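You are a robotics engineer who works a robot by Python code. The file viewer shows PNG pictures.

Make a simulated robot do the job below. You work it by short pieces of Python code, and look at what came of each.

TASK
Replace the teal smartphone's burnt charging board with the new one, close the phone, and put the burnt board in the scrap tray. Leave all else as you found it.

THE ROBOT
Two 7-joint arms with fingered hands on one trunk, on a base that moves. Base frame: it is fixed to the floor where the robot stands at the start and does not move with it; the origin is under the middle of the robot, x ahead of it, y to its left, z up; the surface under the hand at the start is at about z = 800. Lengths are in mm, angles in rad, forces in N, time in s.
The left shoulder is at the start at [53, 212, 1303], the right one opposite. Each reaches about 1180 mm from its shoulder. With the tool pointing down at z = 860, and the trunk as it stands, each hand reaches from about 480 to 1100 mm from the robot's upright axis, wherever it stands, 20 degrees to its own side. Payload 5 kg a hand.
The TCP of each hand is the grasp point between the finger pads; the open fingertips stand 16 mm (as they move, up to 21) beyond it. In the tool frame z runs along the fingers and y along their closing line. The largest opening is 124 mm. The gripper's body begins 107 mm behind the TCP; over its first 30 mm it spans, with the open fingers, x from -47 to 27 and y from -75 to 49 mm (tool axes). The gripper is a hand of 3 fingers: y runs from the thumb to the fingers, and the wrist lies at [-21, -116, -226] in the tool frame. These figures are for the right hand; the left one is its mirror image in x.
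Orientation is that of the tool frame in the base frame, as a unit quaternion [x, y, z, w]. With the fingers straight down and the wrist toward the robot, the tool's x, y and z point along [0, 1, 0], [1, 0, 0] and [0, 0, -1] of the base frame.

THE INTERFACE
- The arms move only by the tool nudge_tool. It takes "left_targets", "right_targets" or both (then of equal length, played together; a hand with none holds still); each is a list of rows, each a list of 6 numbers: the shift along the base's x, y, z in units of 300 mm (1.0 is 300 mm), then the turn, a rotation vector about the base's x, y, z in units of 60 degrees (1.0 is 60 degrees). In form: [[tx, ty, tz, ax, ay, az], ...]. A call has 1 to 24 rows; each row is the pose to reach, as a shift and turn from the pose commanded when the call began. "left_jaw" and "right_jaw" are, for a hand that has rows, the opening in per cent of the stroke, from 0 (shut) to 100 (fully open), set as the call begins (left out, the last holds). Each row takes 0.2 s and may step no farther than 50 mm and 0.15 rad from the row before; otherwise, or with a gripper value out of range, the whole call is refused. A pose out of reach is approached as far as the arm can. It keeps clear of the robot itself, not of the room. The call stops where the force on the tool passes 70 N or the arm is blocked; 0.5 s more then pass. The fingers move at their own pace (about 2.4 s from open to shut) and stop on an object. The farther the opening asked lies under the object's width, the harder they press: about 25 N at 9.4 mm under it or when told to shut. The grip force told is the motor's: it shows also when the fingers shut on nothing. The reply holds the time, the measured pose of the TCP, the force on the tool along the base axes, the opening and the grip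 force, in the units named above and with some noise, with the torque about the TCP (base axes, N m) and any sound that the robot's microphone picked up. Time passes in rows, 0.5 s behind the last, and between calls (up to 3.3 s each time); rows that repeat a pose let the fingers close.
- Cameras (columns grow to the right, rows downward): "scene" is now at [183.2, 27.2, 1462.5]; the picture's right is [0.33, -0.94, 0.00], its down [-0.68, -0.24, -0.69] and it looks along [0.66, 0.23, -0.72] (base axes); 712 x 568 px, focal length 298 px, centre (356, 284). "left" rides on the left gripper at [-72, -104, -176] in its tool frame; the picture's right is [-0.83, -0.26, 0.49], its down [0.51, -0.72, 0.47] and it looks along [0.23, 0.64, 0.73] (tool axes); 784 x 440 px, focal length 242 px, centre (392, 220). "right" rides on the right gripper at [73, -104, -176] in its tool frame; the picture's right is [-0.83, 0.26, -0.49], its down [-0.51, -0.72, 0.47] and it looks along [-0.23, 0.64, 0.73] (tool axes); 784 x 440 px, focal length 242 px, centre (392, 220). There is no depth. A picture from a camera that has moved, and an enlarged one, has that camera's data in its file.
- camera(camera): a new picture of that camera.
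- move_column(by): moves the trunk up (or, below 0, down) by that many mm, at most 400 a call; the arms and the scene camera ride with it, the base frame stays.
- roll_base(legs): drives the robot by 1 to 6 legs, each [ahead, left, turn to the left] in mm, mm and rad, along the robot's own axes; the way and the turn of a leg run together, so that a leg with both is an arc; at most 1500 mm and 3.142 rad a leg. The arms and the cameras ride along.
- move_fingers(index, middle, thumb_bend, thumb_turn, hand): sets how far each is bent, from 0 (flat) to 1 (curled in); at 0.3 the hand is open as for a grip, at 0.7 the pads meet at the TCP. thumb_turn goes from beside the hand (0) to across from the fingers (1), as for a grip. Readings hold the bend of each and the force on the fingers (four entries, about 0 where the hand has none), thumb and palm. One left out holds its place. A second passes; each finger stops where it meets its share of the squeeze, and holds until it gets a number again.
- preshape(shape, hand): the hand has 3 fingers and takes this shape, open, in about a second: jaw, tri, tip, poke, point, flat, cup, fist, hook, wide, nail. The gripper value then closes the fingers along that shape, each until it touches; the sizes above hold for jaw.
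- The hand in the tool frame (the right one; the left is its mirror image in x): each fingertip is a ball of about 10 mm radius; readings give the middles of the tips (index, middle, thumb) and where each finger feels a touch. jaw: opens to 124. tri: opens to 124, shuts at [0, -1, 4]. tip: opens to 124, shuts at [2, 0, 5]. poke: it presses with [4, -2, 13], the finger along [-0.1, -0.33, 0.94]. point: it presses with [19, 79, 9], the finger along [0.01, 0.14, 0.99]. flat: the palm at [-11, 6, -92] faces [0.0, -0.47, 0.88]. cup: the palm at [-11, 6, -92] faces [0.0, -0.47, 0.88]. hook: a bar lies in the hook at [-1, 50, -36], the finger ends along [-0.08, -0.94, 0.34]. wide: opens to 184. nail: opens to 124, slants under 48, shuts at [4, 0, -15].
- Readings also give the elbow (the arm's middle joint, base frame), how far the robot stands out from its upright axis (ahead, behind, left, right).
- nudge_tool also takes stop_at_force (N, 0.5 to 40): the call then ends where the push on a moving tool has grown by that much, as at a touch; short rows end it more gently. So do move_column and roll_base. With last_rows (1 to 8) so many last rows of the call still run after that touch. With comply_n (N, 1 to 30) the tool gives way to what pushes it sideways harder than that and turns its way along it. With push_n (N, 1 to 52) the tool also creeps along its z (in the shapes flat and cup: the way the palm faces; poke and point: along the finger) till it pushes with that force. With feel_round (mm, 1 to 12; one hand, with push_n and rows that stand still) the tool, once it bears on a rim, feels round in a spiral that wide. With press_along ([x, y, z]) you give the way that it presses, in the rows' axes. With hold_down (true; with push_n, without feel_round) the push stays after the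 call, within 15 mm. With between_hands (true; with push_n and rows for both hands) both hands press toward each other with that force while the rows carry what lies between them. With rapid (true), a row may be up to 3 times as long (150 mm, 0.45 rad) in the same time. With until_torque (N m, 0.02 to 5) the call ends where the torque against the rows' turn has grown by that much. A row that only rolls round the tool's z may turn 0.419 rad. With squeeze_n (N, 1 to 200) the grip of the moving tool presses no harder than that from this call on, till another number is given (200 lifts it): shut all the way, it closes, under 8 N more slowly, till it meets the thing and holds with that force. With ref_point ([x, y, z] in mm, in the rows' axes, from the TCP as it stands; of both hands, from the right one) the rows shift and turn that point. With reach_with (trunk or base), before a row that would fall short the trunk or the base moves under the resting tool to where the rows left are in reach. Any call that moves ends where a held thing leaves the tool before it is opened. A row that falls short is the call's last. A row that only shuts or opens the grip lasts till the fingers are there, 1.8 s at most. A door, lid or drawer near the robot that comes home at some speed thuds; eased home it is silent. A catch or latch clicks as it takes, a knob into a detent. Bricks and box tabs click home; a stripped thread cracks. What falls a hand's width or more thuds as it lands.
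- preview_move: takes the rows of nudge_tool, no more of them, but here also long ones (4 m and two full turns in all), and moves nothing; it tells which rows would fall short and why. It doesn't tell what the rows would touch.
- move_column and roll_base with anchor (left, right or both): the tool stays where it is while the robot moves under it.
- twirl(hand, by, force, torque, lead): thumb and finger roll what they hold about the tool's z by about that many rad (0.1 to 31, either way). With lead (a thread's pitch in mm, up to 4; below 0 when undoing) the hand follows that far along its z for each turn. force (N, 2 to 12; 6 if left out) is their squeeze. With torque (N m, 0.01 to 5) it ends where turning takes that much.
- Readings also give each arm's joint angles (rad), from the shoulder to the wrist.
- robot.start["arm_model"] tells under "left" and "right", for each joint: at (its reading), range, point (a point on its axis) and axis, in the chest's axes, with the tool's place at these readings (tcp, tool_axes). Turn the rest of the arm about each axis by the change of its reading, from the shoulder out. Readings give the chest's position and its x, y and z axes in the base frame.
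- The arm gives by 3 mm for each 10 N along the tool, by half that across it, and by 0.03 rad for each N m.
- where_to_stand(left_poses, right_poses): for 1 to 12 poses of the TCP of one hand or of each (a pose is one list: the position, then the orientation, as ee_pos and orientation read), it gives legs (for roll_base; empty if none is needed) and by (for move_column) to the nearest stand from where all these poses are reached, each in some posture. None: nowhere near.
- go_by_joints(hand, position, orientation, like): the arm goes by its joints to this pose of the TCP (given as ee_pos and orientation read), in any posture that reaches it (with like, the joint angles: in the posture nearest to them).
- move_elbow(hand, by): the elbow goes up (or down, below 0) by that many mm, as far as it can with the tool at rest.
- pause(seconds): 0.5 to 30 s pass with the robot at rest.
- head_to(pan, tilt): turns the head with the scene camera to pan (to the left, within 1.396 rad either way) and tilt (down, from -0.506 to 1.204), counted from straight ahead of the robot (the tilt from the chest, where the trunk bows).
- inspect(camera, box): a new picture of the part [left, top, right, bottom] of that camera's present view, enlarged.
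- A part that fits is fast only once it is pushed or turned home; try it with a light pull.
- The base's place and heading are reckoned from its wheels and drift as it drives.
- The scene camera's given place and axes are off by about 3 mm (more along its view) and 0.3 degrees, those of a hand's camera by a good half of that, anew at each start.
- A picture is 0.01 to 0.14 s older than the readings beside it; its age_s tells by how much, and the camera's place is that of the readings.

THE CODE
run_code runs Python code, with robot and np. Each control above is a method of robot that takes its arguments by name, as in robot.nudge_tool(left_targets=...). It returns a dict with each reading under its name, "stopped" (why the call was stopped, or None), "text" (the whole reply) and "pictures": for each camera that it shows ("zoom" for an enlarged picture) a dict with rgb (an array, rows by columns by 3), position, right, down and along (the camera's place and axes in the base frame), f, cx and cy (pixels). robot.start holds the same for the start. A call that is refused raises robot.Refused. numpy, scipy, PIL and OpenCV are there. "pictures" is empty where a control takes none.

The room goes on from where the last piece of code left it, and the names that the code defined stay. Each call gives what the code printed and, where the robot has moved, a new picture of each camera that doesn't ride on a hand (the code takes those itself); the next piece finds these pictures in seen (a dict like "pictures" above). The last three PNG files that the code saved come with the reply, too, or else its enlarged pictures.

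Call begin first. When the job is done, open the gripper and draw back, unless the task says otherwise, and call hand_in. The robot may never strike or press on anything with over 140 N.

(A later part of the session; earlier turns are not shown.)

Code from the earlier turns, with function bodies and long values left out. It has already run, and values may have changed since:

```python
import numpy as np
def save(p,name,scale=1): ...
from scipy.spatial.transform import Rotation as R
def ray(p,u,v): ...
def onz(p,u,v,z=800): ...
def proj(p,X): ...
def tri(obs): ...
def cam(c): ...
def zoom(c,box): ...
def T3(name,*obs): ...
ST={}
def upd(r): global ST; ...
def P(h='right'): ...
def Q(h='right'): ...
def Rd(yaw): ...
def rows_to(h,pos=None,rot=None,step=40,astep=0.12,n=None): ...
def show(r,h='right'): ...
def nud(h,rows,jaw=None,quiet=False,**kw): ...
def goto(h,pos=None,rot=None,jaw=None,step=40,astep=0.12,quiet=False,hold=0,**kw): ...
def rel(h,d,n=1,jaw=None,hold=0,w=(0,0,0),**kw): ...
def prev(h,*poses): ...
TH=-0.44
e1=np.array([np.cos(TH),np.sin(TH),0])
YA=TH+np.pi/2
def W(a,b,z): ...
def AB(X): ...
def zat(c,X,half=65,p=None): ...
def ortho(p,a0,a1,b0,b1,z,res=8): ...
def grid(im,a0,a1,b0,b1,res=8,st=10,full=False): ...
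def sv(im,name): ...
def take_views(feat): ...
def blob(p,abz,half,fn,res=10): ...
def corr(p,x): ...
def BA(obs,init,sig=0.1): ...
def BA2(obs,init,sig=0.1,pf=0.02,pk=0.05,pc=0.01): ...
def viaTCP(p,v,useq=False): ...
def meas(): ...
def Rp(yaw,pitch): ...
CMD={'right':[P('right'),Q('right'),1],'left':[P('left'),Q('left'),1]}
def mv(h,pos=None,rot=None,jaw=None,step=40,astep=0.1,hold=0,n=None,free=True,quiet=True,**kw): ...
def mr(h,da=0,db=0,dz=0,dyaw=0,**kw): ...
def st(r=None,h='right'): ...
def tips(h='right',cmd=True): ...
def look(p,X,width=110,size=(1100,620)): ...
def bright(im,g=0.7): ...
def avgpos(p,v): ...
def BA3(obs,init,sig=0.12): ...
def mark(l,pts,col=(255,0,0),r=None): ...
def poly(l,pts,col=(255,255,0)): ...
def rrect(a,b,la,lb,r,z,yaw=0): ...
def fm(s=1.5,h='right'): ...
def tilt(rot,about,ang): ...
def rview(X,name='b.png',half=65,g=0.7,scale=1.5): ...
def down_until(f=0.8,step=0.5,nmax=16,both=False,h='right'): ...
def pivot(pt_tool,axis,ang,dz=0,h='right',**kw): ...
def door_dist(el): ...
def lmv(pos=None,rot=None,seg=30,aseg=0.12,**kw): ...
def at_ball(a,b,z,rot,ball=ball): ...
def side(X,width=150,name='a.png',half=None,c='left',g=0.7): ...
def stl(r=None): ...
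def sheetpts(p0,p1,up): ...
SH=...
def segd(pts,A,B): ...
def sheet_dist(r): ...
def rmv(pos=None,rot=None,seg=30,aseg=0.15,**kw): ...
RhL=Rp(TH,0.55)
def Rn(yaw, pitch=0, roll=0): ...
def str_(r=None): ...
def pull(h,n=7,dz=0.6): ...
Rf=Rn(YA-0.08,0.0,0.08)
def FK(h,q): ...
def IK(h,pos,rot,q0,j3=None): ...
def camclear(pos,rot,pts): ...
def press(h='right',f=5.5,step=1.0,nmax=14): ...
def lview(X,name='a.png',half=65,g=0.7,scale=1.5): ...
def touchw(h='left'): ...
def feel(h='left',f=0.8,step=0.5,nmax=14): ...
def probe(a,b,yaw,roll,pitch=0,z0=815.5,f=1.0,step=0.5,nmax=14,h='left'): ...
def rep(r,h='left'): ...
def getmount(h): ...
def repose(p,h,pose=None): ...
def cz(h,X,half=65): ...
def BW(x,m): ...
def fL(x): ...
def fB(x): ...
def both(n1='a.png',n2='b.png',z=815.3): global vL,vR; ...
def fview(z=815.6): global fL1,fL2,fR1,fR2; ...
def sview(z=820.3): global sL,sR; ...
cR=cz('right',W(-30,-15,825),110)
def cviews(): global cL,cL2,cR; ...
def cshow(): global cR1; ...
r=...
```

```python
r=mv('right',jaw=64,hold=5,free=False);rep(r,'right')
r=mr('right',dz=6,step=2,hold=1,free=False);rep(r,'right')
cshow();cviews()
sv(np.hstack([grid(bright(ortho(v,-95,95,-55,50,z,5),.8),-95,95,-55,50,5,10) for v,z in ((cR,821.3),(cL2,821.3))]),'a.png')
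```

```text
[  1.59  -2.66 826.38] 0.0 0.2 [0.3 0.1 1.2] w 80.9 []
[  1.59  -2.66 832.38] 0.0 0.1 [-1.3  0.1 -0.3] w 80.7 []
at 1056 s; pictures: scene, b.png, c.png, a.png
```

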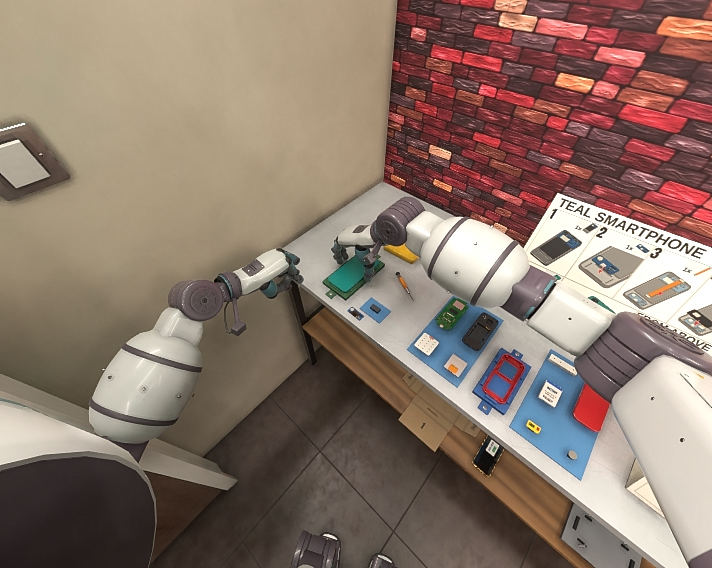

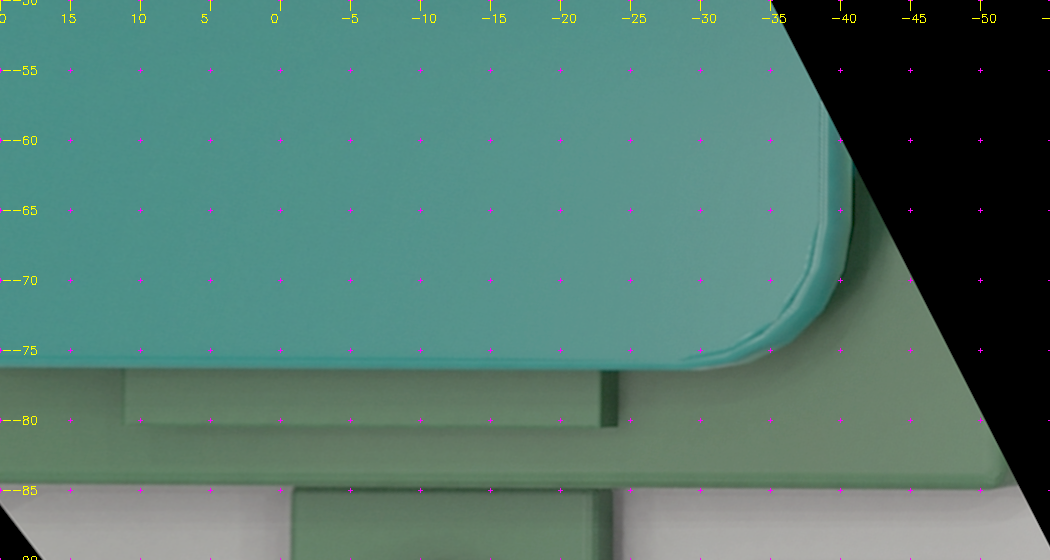

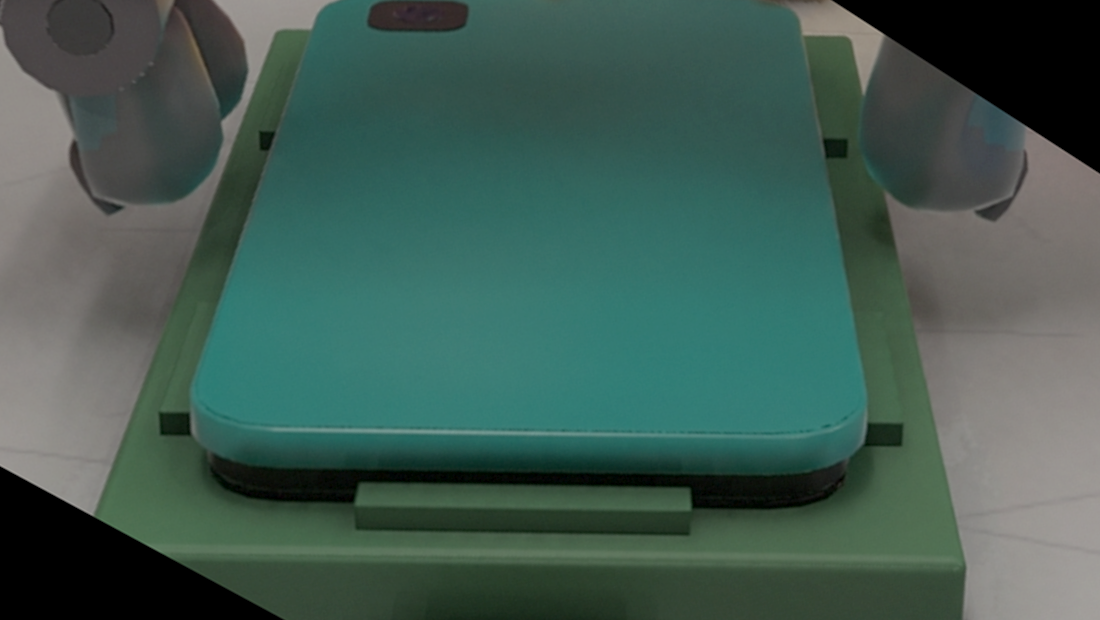

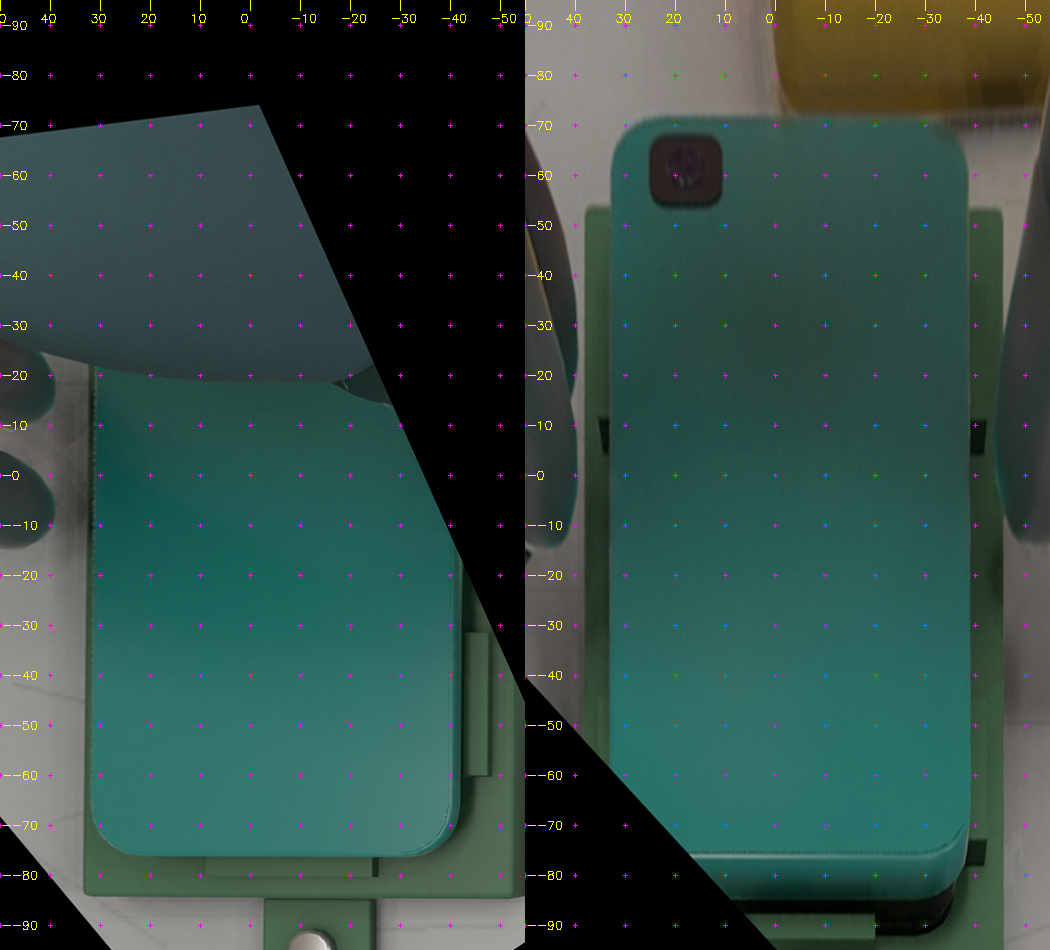

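```python
r=mr('right',dz=40,step=10);r=rmv(W(130,-20,895),Rd(YA))
ballL2=np.array(ST['left_fingertips'][0])
r=lmv(at_ball(-30,10,860,RhL,ballL2),RhL);r=lmv(at_ball(1,-3,845,RhL,ballL2),RhL)
r=mv('left',at_ball(1,-3,832.5,RhL,ballL2),step=5,hold=1)
for i in range(12):
    r=mr('left',dz=-0.8,hold=2,free=False);rep(r)
    if r['left_finger forces'][0]>6 or r['stopped'] or 'heard' in r['text']: break
```

```text
R elbow [   8.38  -555.435 1123.8  ] sheet 177
elbow [-640.62  -116.679  851.2  ] 172
elbow [-617.178 -129.848  843.2  ] 188
[ -2.37   1.48 834.15] 0.3 0.0 [0.1 0.4 0.7] w 0.2 []
[ -2.37   1.48 833.35] 0.4 0.0 [ 0.4 -0.  -0. ] w 0.2 []
[ -2.37   1.48 832.55] 1.4 0.2 [-0.1 -0.2  1. ] w 0.2 [[0.6, -2.3, 821.8], None, None]
[ -2.37   1.48 831.75] 2.6 0.0 [ 0.3 -0.   2.4] w 0.2 [[1.1, -2.3, 821.2], None, None]
[ -2.37   1.48 830.95] 3.9 0.0 [ 0.4 -0.3  3.8] w 0.2 [[1.8, -2.5, 820.3], None, None]
[ -2.37   1.48 830.15] 3.9 0.0 [-0.1 -0.1  3.9] w 0.2 [[0.7, -2.7, 818.5], None, None]
[ -2.37   1.48 829.35] 6.0 0.0 [0.1 0.1 5.8] w 0.2 [[0.6, -3.3, 820.3], None, None]
[ -2.37   1.48 828.55] 7.7 0.0 [0.3 0.4 7.7] w 0.2 [[1.0, -2.6, 818.4], None, None]
at 1075 s; pictures: scene
```

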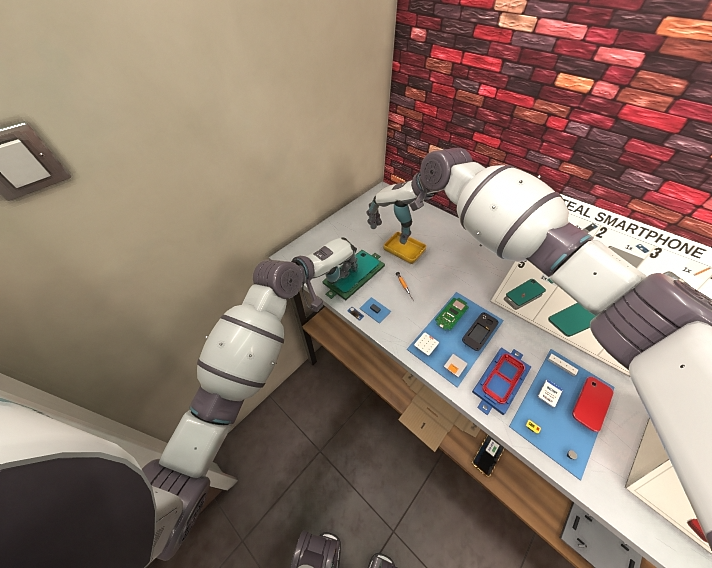

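```python
for i in range(8):
    r=mr('left',dz=-0.8,hold=2,free=False);rep(r)
    if r['left_finger forces'][0]>14 or r['stopped'] or 'heard' in r['text']: break
stl()
side(W(-50,-20,818),100,name='a.png',c='left');v=cz('right',W(30,-20,818),90);save(dict(rgb=bright(v['rgb'],.7)),'b.png',1.3)
```

```text
[ -2.37   1.48 827.75] 7.7 0.1 [-0.2 -0.2  8.1] w 0.2 [[-0.0, -2.5, 817.6], None, None]
[ -2.37   1.48 826.95] 9.6 0.1 [0.2 0.4 9.8] w 0.2 [[1.3, -4.1, 817.3], None, None]
[ -2.37   1.48 826.15] 10.1 0.0 [-0.2 -0.5  9.4] w 0.2 [[3.9, -3.2, 816.4], None, None]
   >> heard: snap
[ -2.37   1.48 825.35] 11.9 0.1 [ 0.4 -0.5 11. ] w 0.2 [[0.6, -3.5, 814.8], None, None]
cmd [ -2.371   1.48  825.353] meas [ -2.88    1.186 830.8  ] F [0.09, -0.65, 10.96] T [-0.09, 0.01, -0.02] w 0.2 g 0.0 ff [11.9, 0.0, 0.0, 0.0, 0.1, 0.0] tips [-4.4, 1.0, 3.9] [-8.3, -3.5, -49.1]
     touch [[-5.0, -3.0, 10.5], None, None] R 0.0
at 1078 s; pictures: scene, a.png, b.png
```

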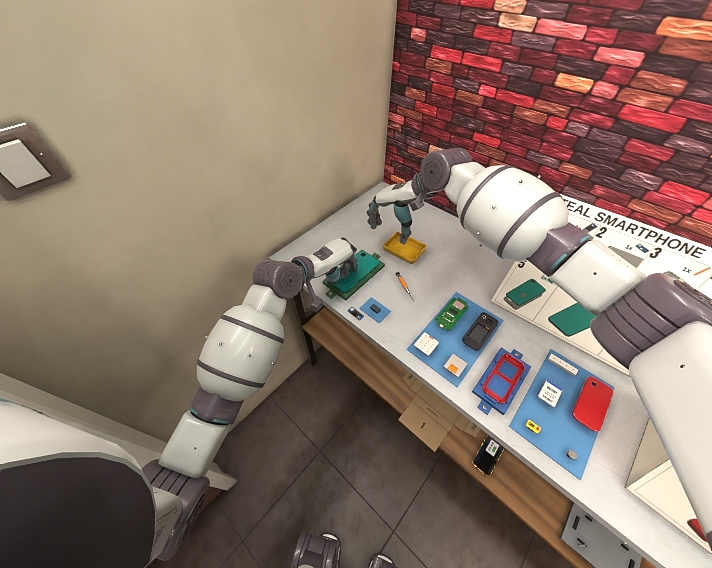

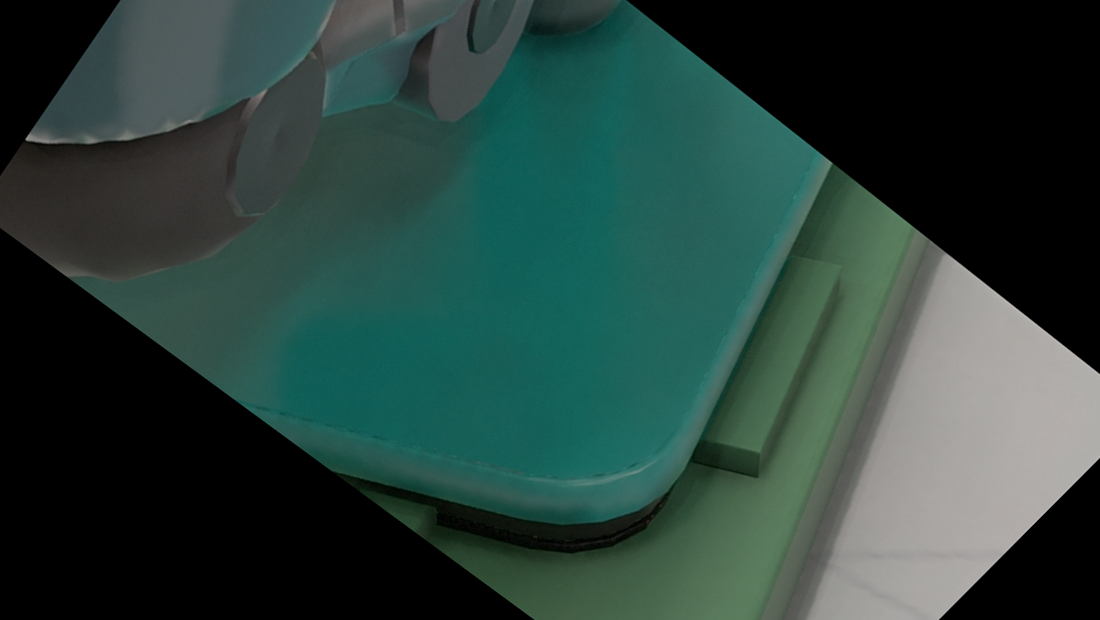

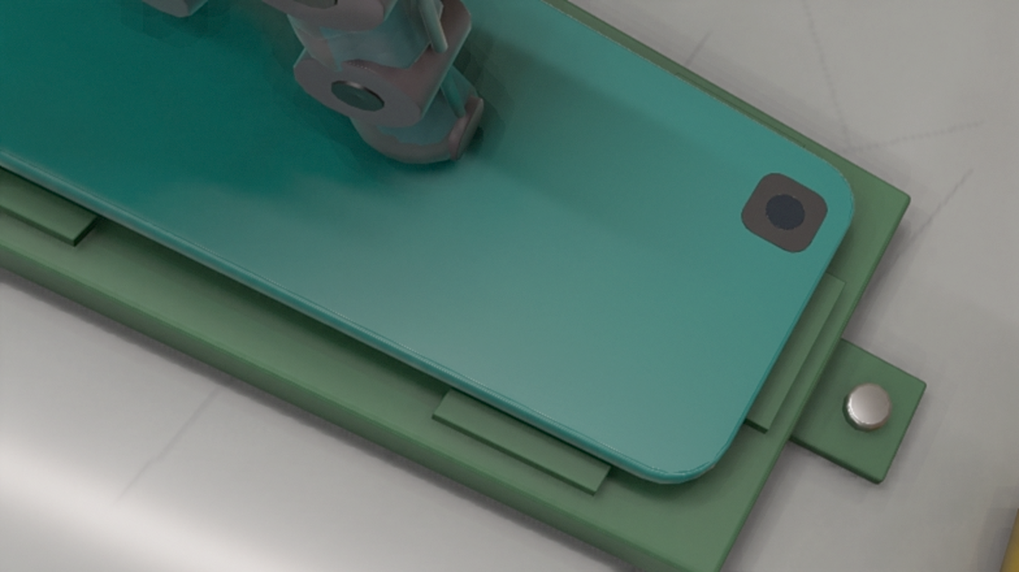

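```python
r=mr('left',dz=16,step=4,hold=1,free=False)
for a in (52,-52):
    r=lmv(at_ball(a,-3,838,RhL,np.array(ST['left_fingertips'][0])),RhL)
    r=mr('left',dz=-6,step=3,hold=1,free=False)
    for i in range(14):
        r=mr('left',dz=-1.0,hold=1,free=False)
        if r['left_finger forces'][0]>12 or r['stopped']: break
    rep(r)
    r=mr('left',dz=16,step=4,hold=1,free=False);rep(r)
r=lmv(W(-150,60,865),Rp(TH,0.6))
side(W(-45,-3,822),125,name='c.png',c='left')
```

```text
elbow [-565.78  -122.341  847.1  ] 196
[ 48.84   1.52 823.02] 12.6 0.0 [-2.2  0.4 12.3] w 0.2 [[53.9, -2.1, 814.6], None, None]
[ 48.84   1.52 839.02] 0.0 0.0 [ 0.3 -0.5 -0.6] w 0.2 []
elbow [-668.028 -133.119  850.1  ] 188
[-55.9    1.23 825.09] 12.1 0.0 [-0.4  0.4 12. ] w 0.2 [[-52.5, -2.6, 815.7], None, None]
[-55.9    1.23 841.09] 0.0 0.0 [-0.4  0.2 -0.2] w 0.2 []
elbow [-766.313  -97.378  883.1  ] 152
at 1106 s; pictures: scene, c.png
```

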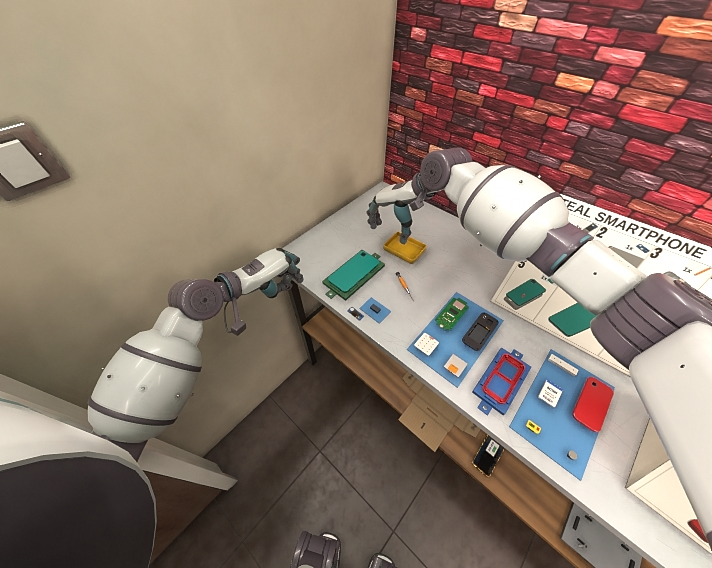

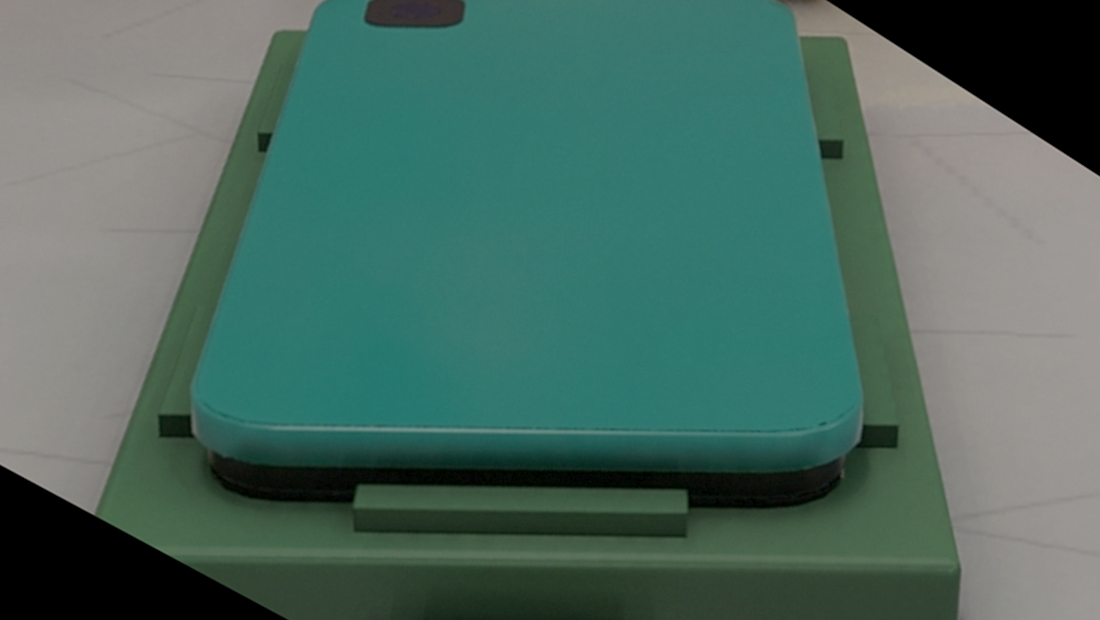

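```python
tR=cz('right',W(150,-48,810),110)
r=upd(robot.preshape(shape='nail',hand='right'))
r=mv('right',jaw=8,hold=12,free=False)
r=rmv(W(20,-70,880),Rf);r=rmv(W(-70,-99,840),Rf);str_();print(r['right_joint angles'])
v=cz('right',W(-97,-98,802))
sv(grid(bright(ortho(v,-115,-80,-130,-66,800.5,12),.7),-115,-80,-130,-66,12,5),'a.png');save(cam('left'),'b.png')
```

```text
R elbow [  -0.822 -628.626 1084.4  ] sheet 124
R elbow [ -17.838 -661.505 1050.6  ] sheet 103
cmd [-69.996 -99.044 840.023] meas [-69.948 -99.578 840.3  ] F [-0.5, -0.3, -0.2] T [0.01, -0.04, 0.01] w 9.3 g 0.0 ff [0.0, 0.0, 0.1, 0.0, 0.1, 0.1] tips [5.9, 14.0, -14.0] [3.3, -15.8, -16.0]
     touch None L 0.1
[1.309, 0.464, -1.323, 1.801, 0.953, -0.99, 0.244]
at 1119 s; pictures: scene, a.png, b.png
```

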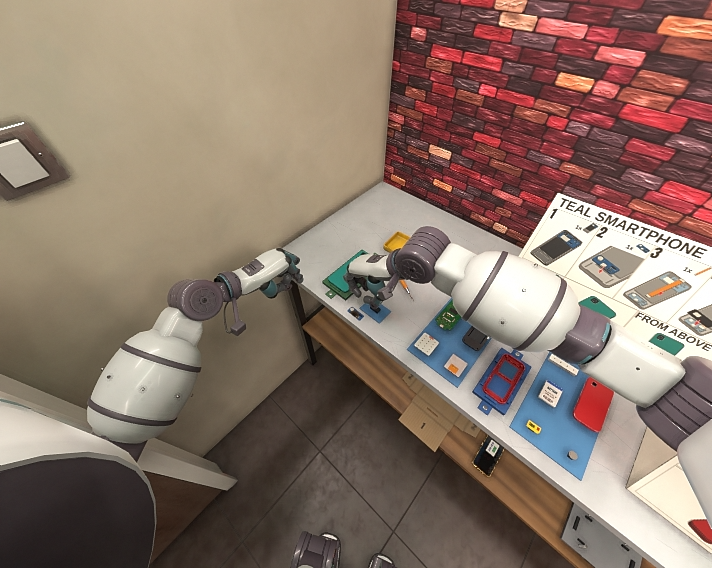

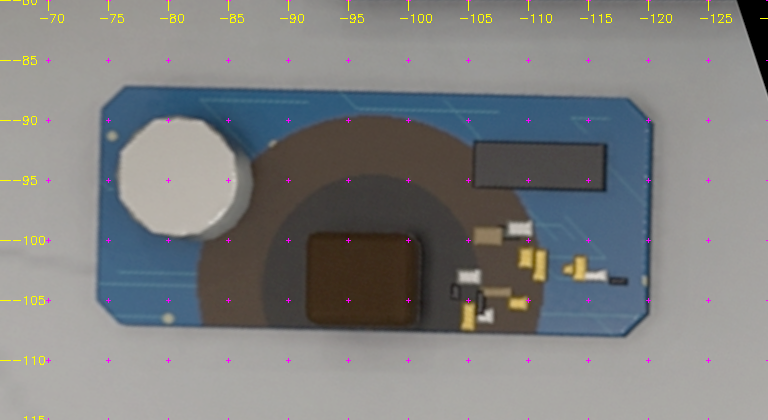

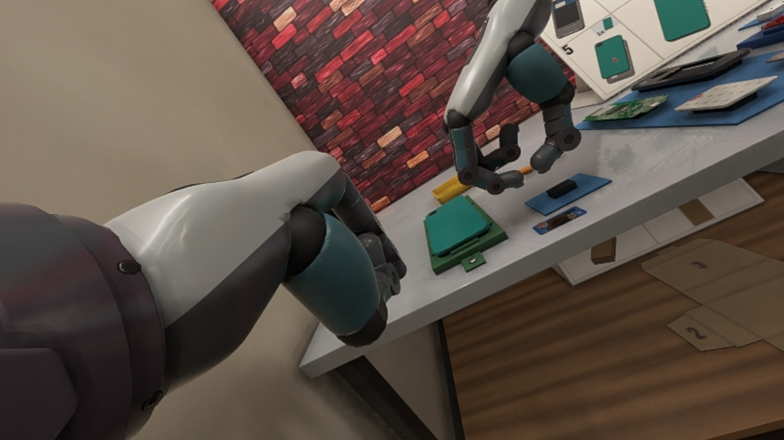

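```python
q0=np.array(ST['right_joint angles']);sh=AB([156,-172,1303])
Rf2=Rn(YA-0.10,0,0.08)
for pos in (W(-70,-99,840),W(-105,-96,796)):
  for j3 in [-1.9,-1.6,-1.32,-1.0,-0.7,-0.4]:
    s,e=IK('right',pos,Rf2,q0,j3);pts=FK('right',s)[2];el=AB(pts[3]);wr=AB(pts[5])
    print(j3,s.round(2),round(e,1),el.round(),round(min(segd(SH,el,wr),segd(SH,el,sh))))
```

```text
-1.9 [ 1.77  0.45 -1.9   1.81  1.02 -0.62  0.62] 0.0 [  46. -622. 1221.] 186
-1.6 [ 1.53  0.48 -1.6   1.81  0.99 -0.82  0.43] 0.0 [  21. -651. 1131.] 113
-1.32 [ 1.31  0.46 -1.32  1.81  0.93 -1.    0.27] 0.0 [ -19. -660. 1051.] 104
-1.0 [ 1.05  0.36 -1.    1.81  0.83 -1.21  0.08] 0.0 [ -88. -647.  964.] 131
-0.7 [ 0.84  0.18 -0.7   1.81  0.67 -1.41 -0.15] 0.0 [-181. -604.  895.] 198
-0.4 [ 0.66 -0.11 -0.4   1.81  0.43 -1.6  -0.45] 0.0 [-298. -518.  861.] 327
-1.9 [ 1.69  0.41 -1.9   1.81  0.87 -0.63  0.72] 0.0 [  36. -611. 1182.] 164
-1.6 [ 1.44  0.45 -1.6   1.81  0.87 -0.82  0.48] 0.0 [   4. -644. 1092.] 112
-1.32 [ 1.21  0.43 -1.32  1.81  0.83 -0.99  0.29] 0.0 [ -44. -657. 1014.] 111
-1.0 [ 0.96  0.33 -1.    1.81  0.73 -1.18  0.07] 0.0 [-124. -647.  932.] 146
-0.7 [ 0.74  0.14 -0.7   1.81  0.58 -1.37 -0.18] 0.0 [-226. -605.  870.] 224
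-0.4 [ 0.56 -0.15 -0.4   1.81  0.35 -1.54 -0.51] 0.0 [-351. -519.  849.] 340
at 1119 s; pictures: none, as the robot has not moved
```

```python
r=mv('right',W(-104.5,-96,835),Rf2,step=12);print(sheet_dist(r))
r=mv('right',W(-104.5,-96,802),step=6,hold=2);print(sheet_dist(r));str_()
v=cz('right',W(-100,-98,804));save(dict(rgb=bright(v['rgb'],.7)),'b.png',1.5)
sv(grid(bright(ortho(v,-120,-80,-130,-66,800.5,12),.7),-120,-80,-130,-66,12,5),'a.png');side(W(-103,-97,806),70,name='c.png',c='left')
```

```text
110.34542658816841
111.05834920666264
cmd [-104.587  -95.952  801.923] meas [-105.636  -95.379  801.   ] F [-0.27, -0.23, -0.3] T [-0.01, 0.01, -0.01] w 9.3 g 0.0 ff [0.1, 0.1, 0.0, 0.0, 0.0, 0.1] tips [5.9, 14.0, -14.0] [3.3, -15.8, -16.0]
     touch None L 0.0
at 1122 s; pictures: scene, b.png, a.png, c.png
```

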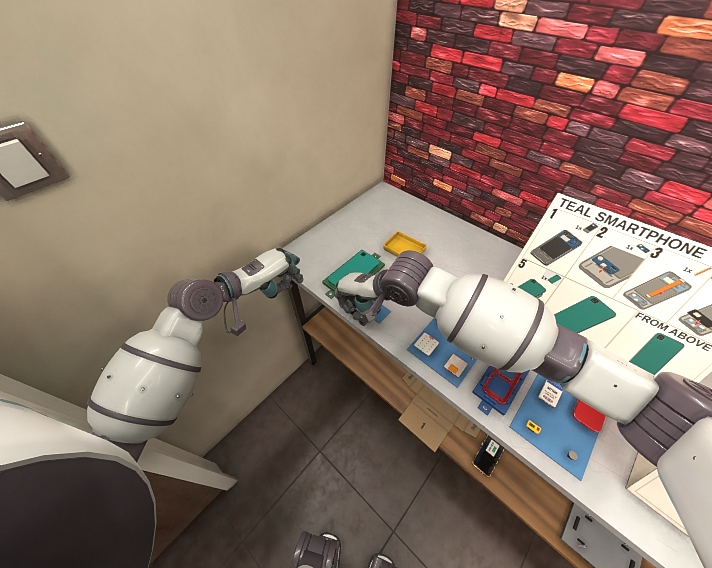

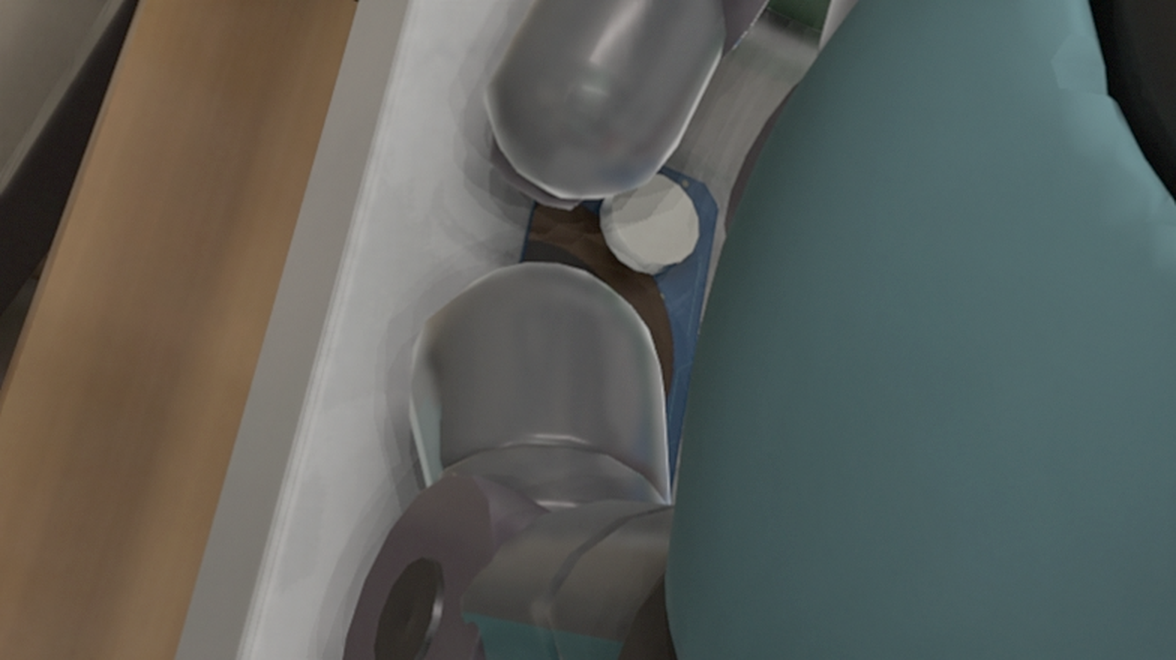

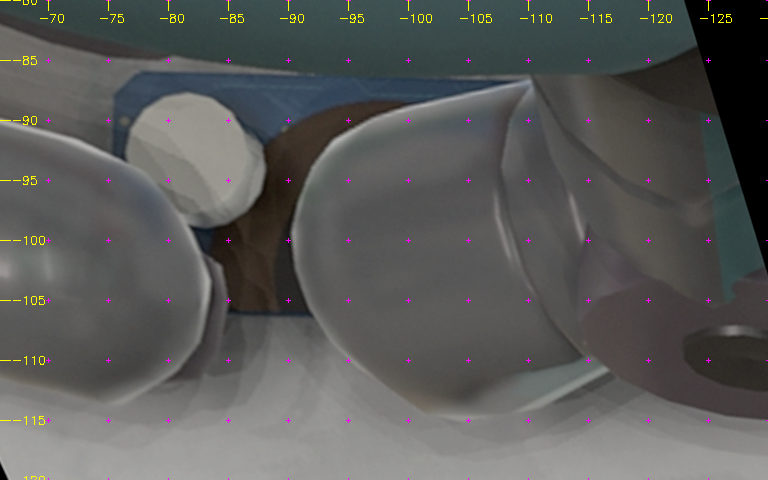

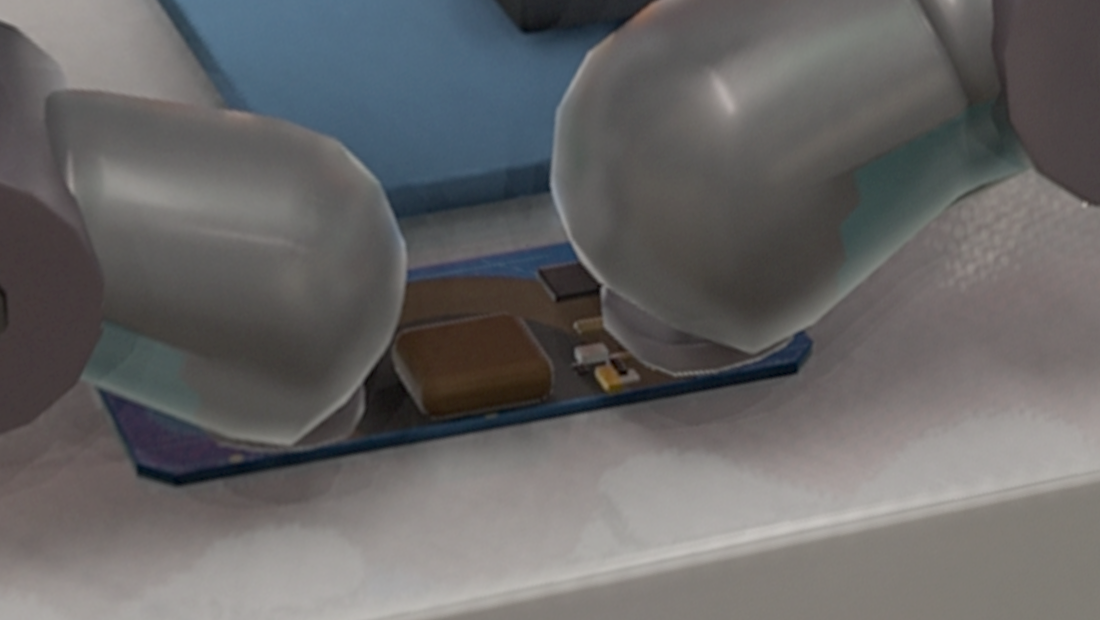

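```python
r=mr('right',da=1.7,db=-0.7,dz=-3.5,hold=1,free=False)
r=feel('right',0.6,0.5,10)
zc=CMD['right'][0][2]
if zc<796.3:
    r=mr('right',dz=1.2,hold=2,free=False)
    r=mv('right',jaw=0,hold=12,free=False,squeeze_n=4);rep(r,'right')
    r=mr('right',dz=8,step=1.5,hold=1,free=False);rep(r,'right')
side(W(-103,-97,808),70,name='c.png',c='left')
```

```text
[-102.89  -96.65  797.92] 0.1 0.0 [0.4 0.1 0.3] []
[-102.89  -96.65  797.42] 0.0 0.1 [0.1 0.1 0.2] []
[-102.89  -96.65  796.92] 0.0 0.0 [ 0.1 -0.2 -0.1] []
[-102.89  -96.65  796.42] 0.1 0.1 [ 0.  -0.2  0.3] []
[-102.89  -96.65  795.92] 0.3 0.2 [-0.1 -0.   0.7] []
[-102.89  -96.65  795.42] 0.3 0.2 [-0.2  0.1  0.5] []
[-102.89  -96.65  794.92] 1.4 0.6 [0.1 0.1 2.2] [[-106.1, -81.5, 800.8], None, [-101.0, -104.2, 800.7]]
[-102.89  -96.65  796.12] 4.4 3.7 [0.1 0.1 0.8] w 1.7 [[-102.5, -92.7, 801.9], None, [-101.2, -101.2, 801.9]]
[-102.89  -96.65  804.12] 3.6 3.6 [-0.2  0.  -0.1] w 1.6 [[-102.0, -92.2, 809.4], None, [-99.1, -102.4, 810.0]]
at 1133 s; pictures: scene, c.png
```

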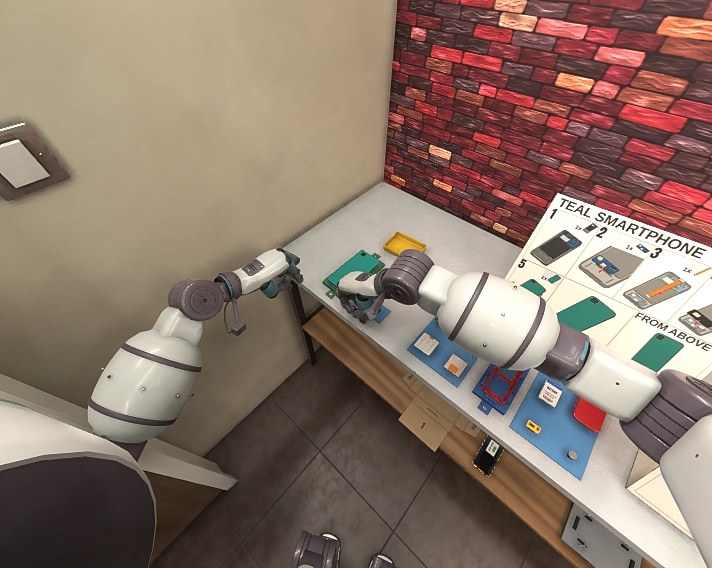

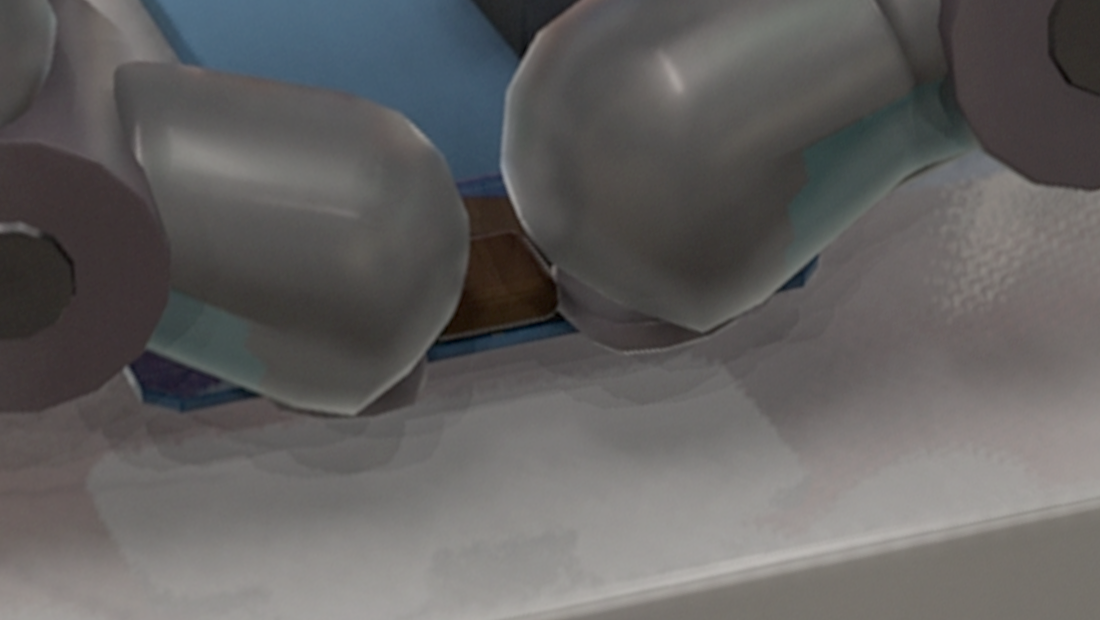

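```python
r=mv('right',W(-103,-96,850),step=5,hold=1);print(sheet_dist(r))
r=mv('right',W(-70,-50,855),step=7,hold=1);print(sheet_dist(r))
r=mv('right',W(50,-45,855),step=8,hold=1);print(sheet_dist(r))
tR2=cz('right',W(181,-48,812),65)
r=mv('right',W(176,-47,850),R.from_euler('z',0.075)*Rf,step=8,hold=1);print(sheet_dist(r));rep(r,'right')
r=lmv(W(-40,40,880),Rp(TH,0.45))
sv(grid(bright(ortho(tR,120,240,-120,20,819.5,5),.8),120,240,-120,20,5,10),'a.png')
side(W(181,-48,825),150,name='c.png',c='left');v=cz('right',W(181,-48,815),120);save(dict(rgb=bright(v['rgb'],.7)),'b.png',1.3)
```

```text
109.59909512087995
138.38092893769635
149.76054928848913
149.83048527403548
[176.02 -46.98 849.85] 4.1 3.7 [ 0.9 -0.6 -0.2] w 1.9 [[175.1, -42.9, 856.4], None, [177.7, -51.8, 856.1]]
tuck 138 -> [-659.841 -140.649  841.3  ]
elbow [-596.879 -124.602  845.4  ] 187
at 1150 s; pictures: scene, a.png, c.png, b.png
```

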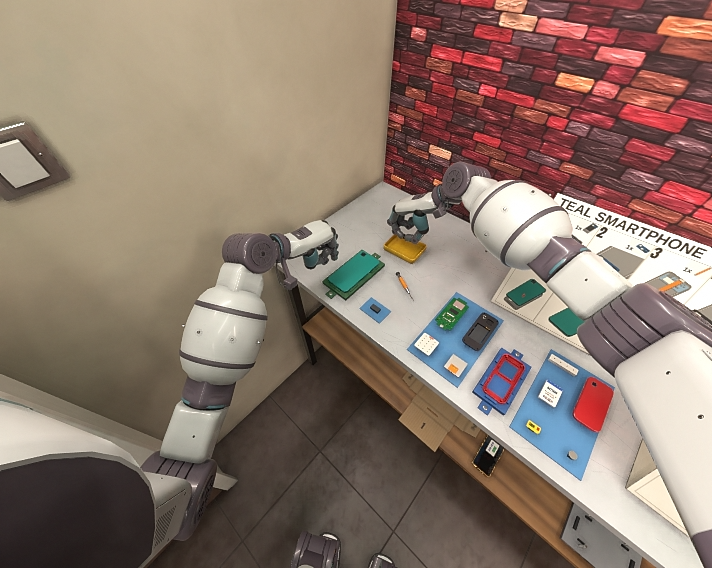

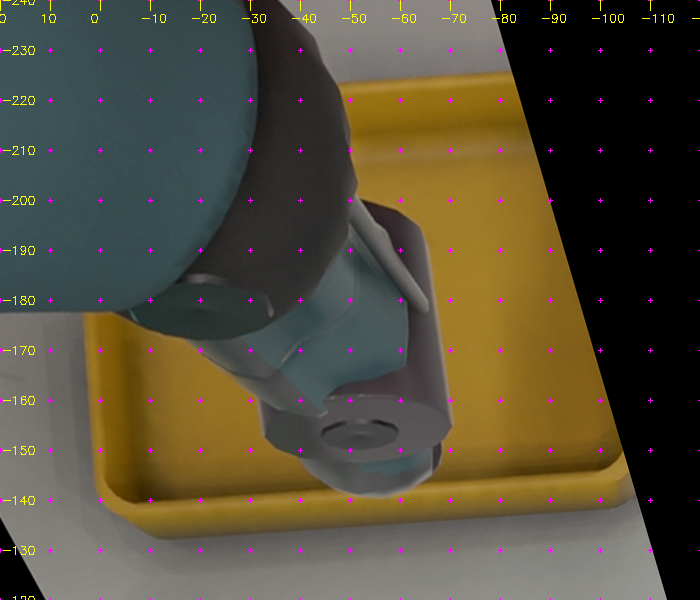

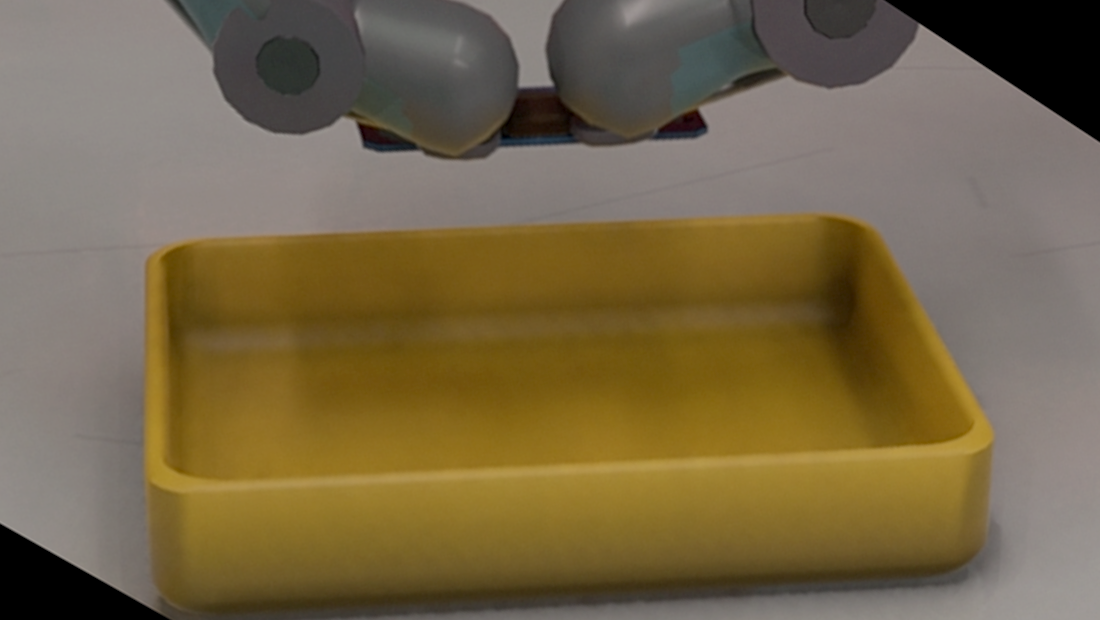

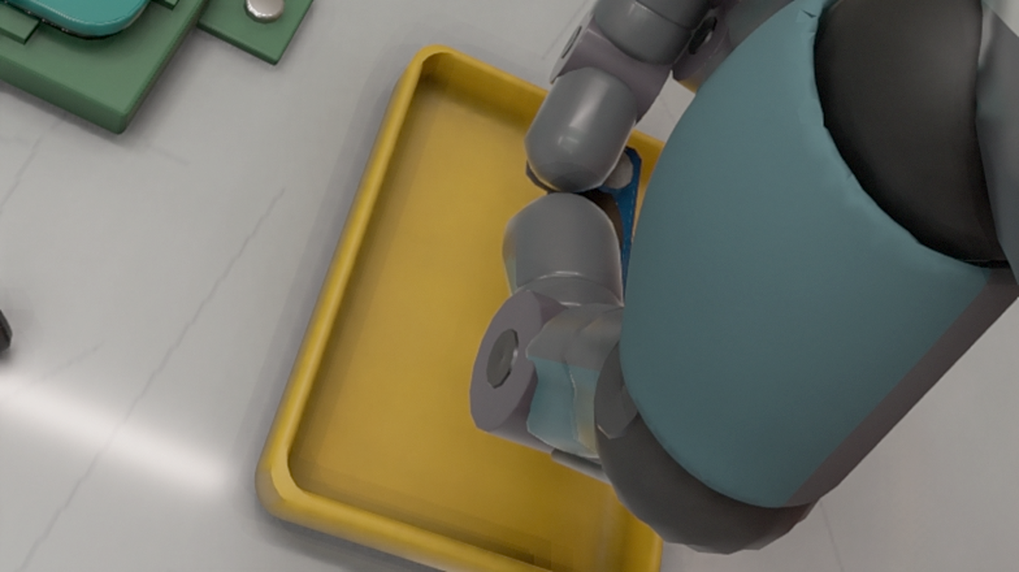

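```python
r=upd(robot.pause(seconds=0.5));str_()
assert min(r['right_finger forces'][0],r['right_finger forces'][4])>1.5
r=mv('right',W(177,-46,822),step=5,hold=1);rep(r,'right')
r=mv('right',W(177,-46,812),step=2.5,hold=2,free=False);rep(r,'right')
side(W(181,-48,818),150,name='c.png',c='left');v=cz('right',W(181,-48,810),120);save(dict(rgb=bright(v['rgb'],.7)),'b.png',1.3)
```

```text
cmd [176.024 -46.981 849.854] meas [176.357 -46.624 847.9  ] F [0.34, -0.04, 0.25] T [-0.02, 0.0, 0.05] w 1.9 g 3.6 ff [4.1, 0.0, 0.0, 0.0, 3.8, 0.1] tips [5.7, 11.4, -14.0] [3.1, -12.7, -15.9]
     touch [[-0.1, 4.1, -6.4], None, [-0.5, -5.4, -6.1]] L 0.0
[176.98 -46.03 822.05] 4.1 3.8 [-1.4  0.1 -0.5] w 1.9 [[176.8, -41.5, 827.3], None, [179.1, -50.4, 827.9]]
[177. -46. 812.] 4.1 3.8 [ 0.1  0.  -0.2] w 1.9 [[177.1, -41.8, 818.1], None, [178.9, -51.2, 817.5]]
at 1153 s; pictures: scene, c.png, b.png
```

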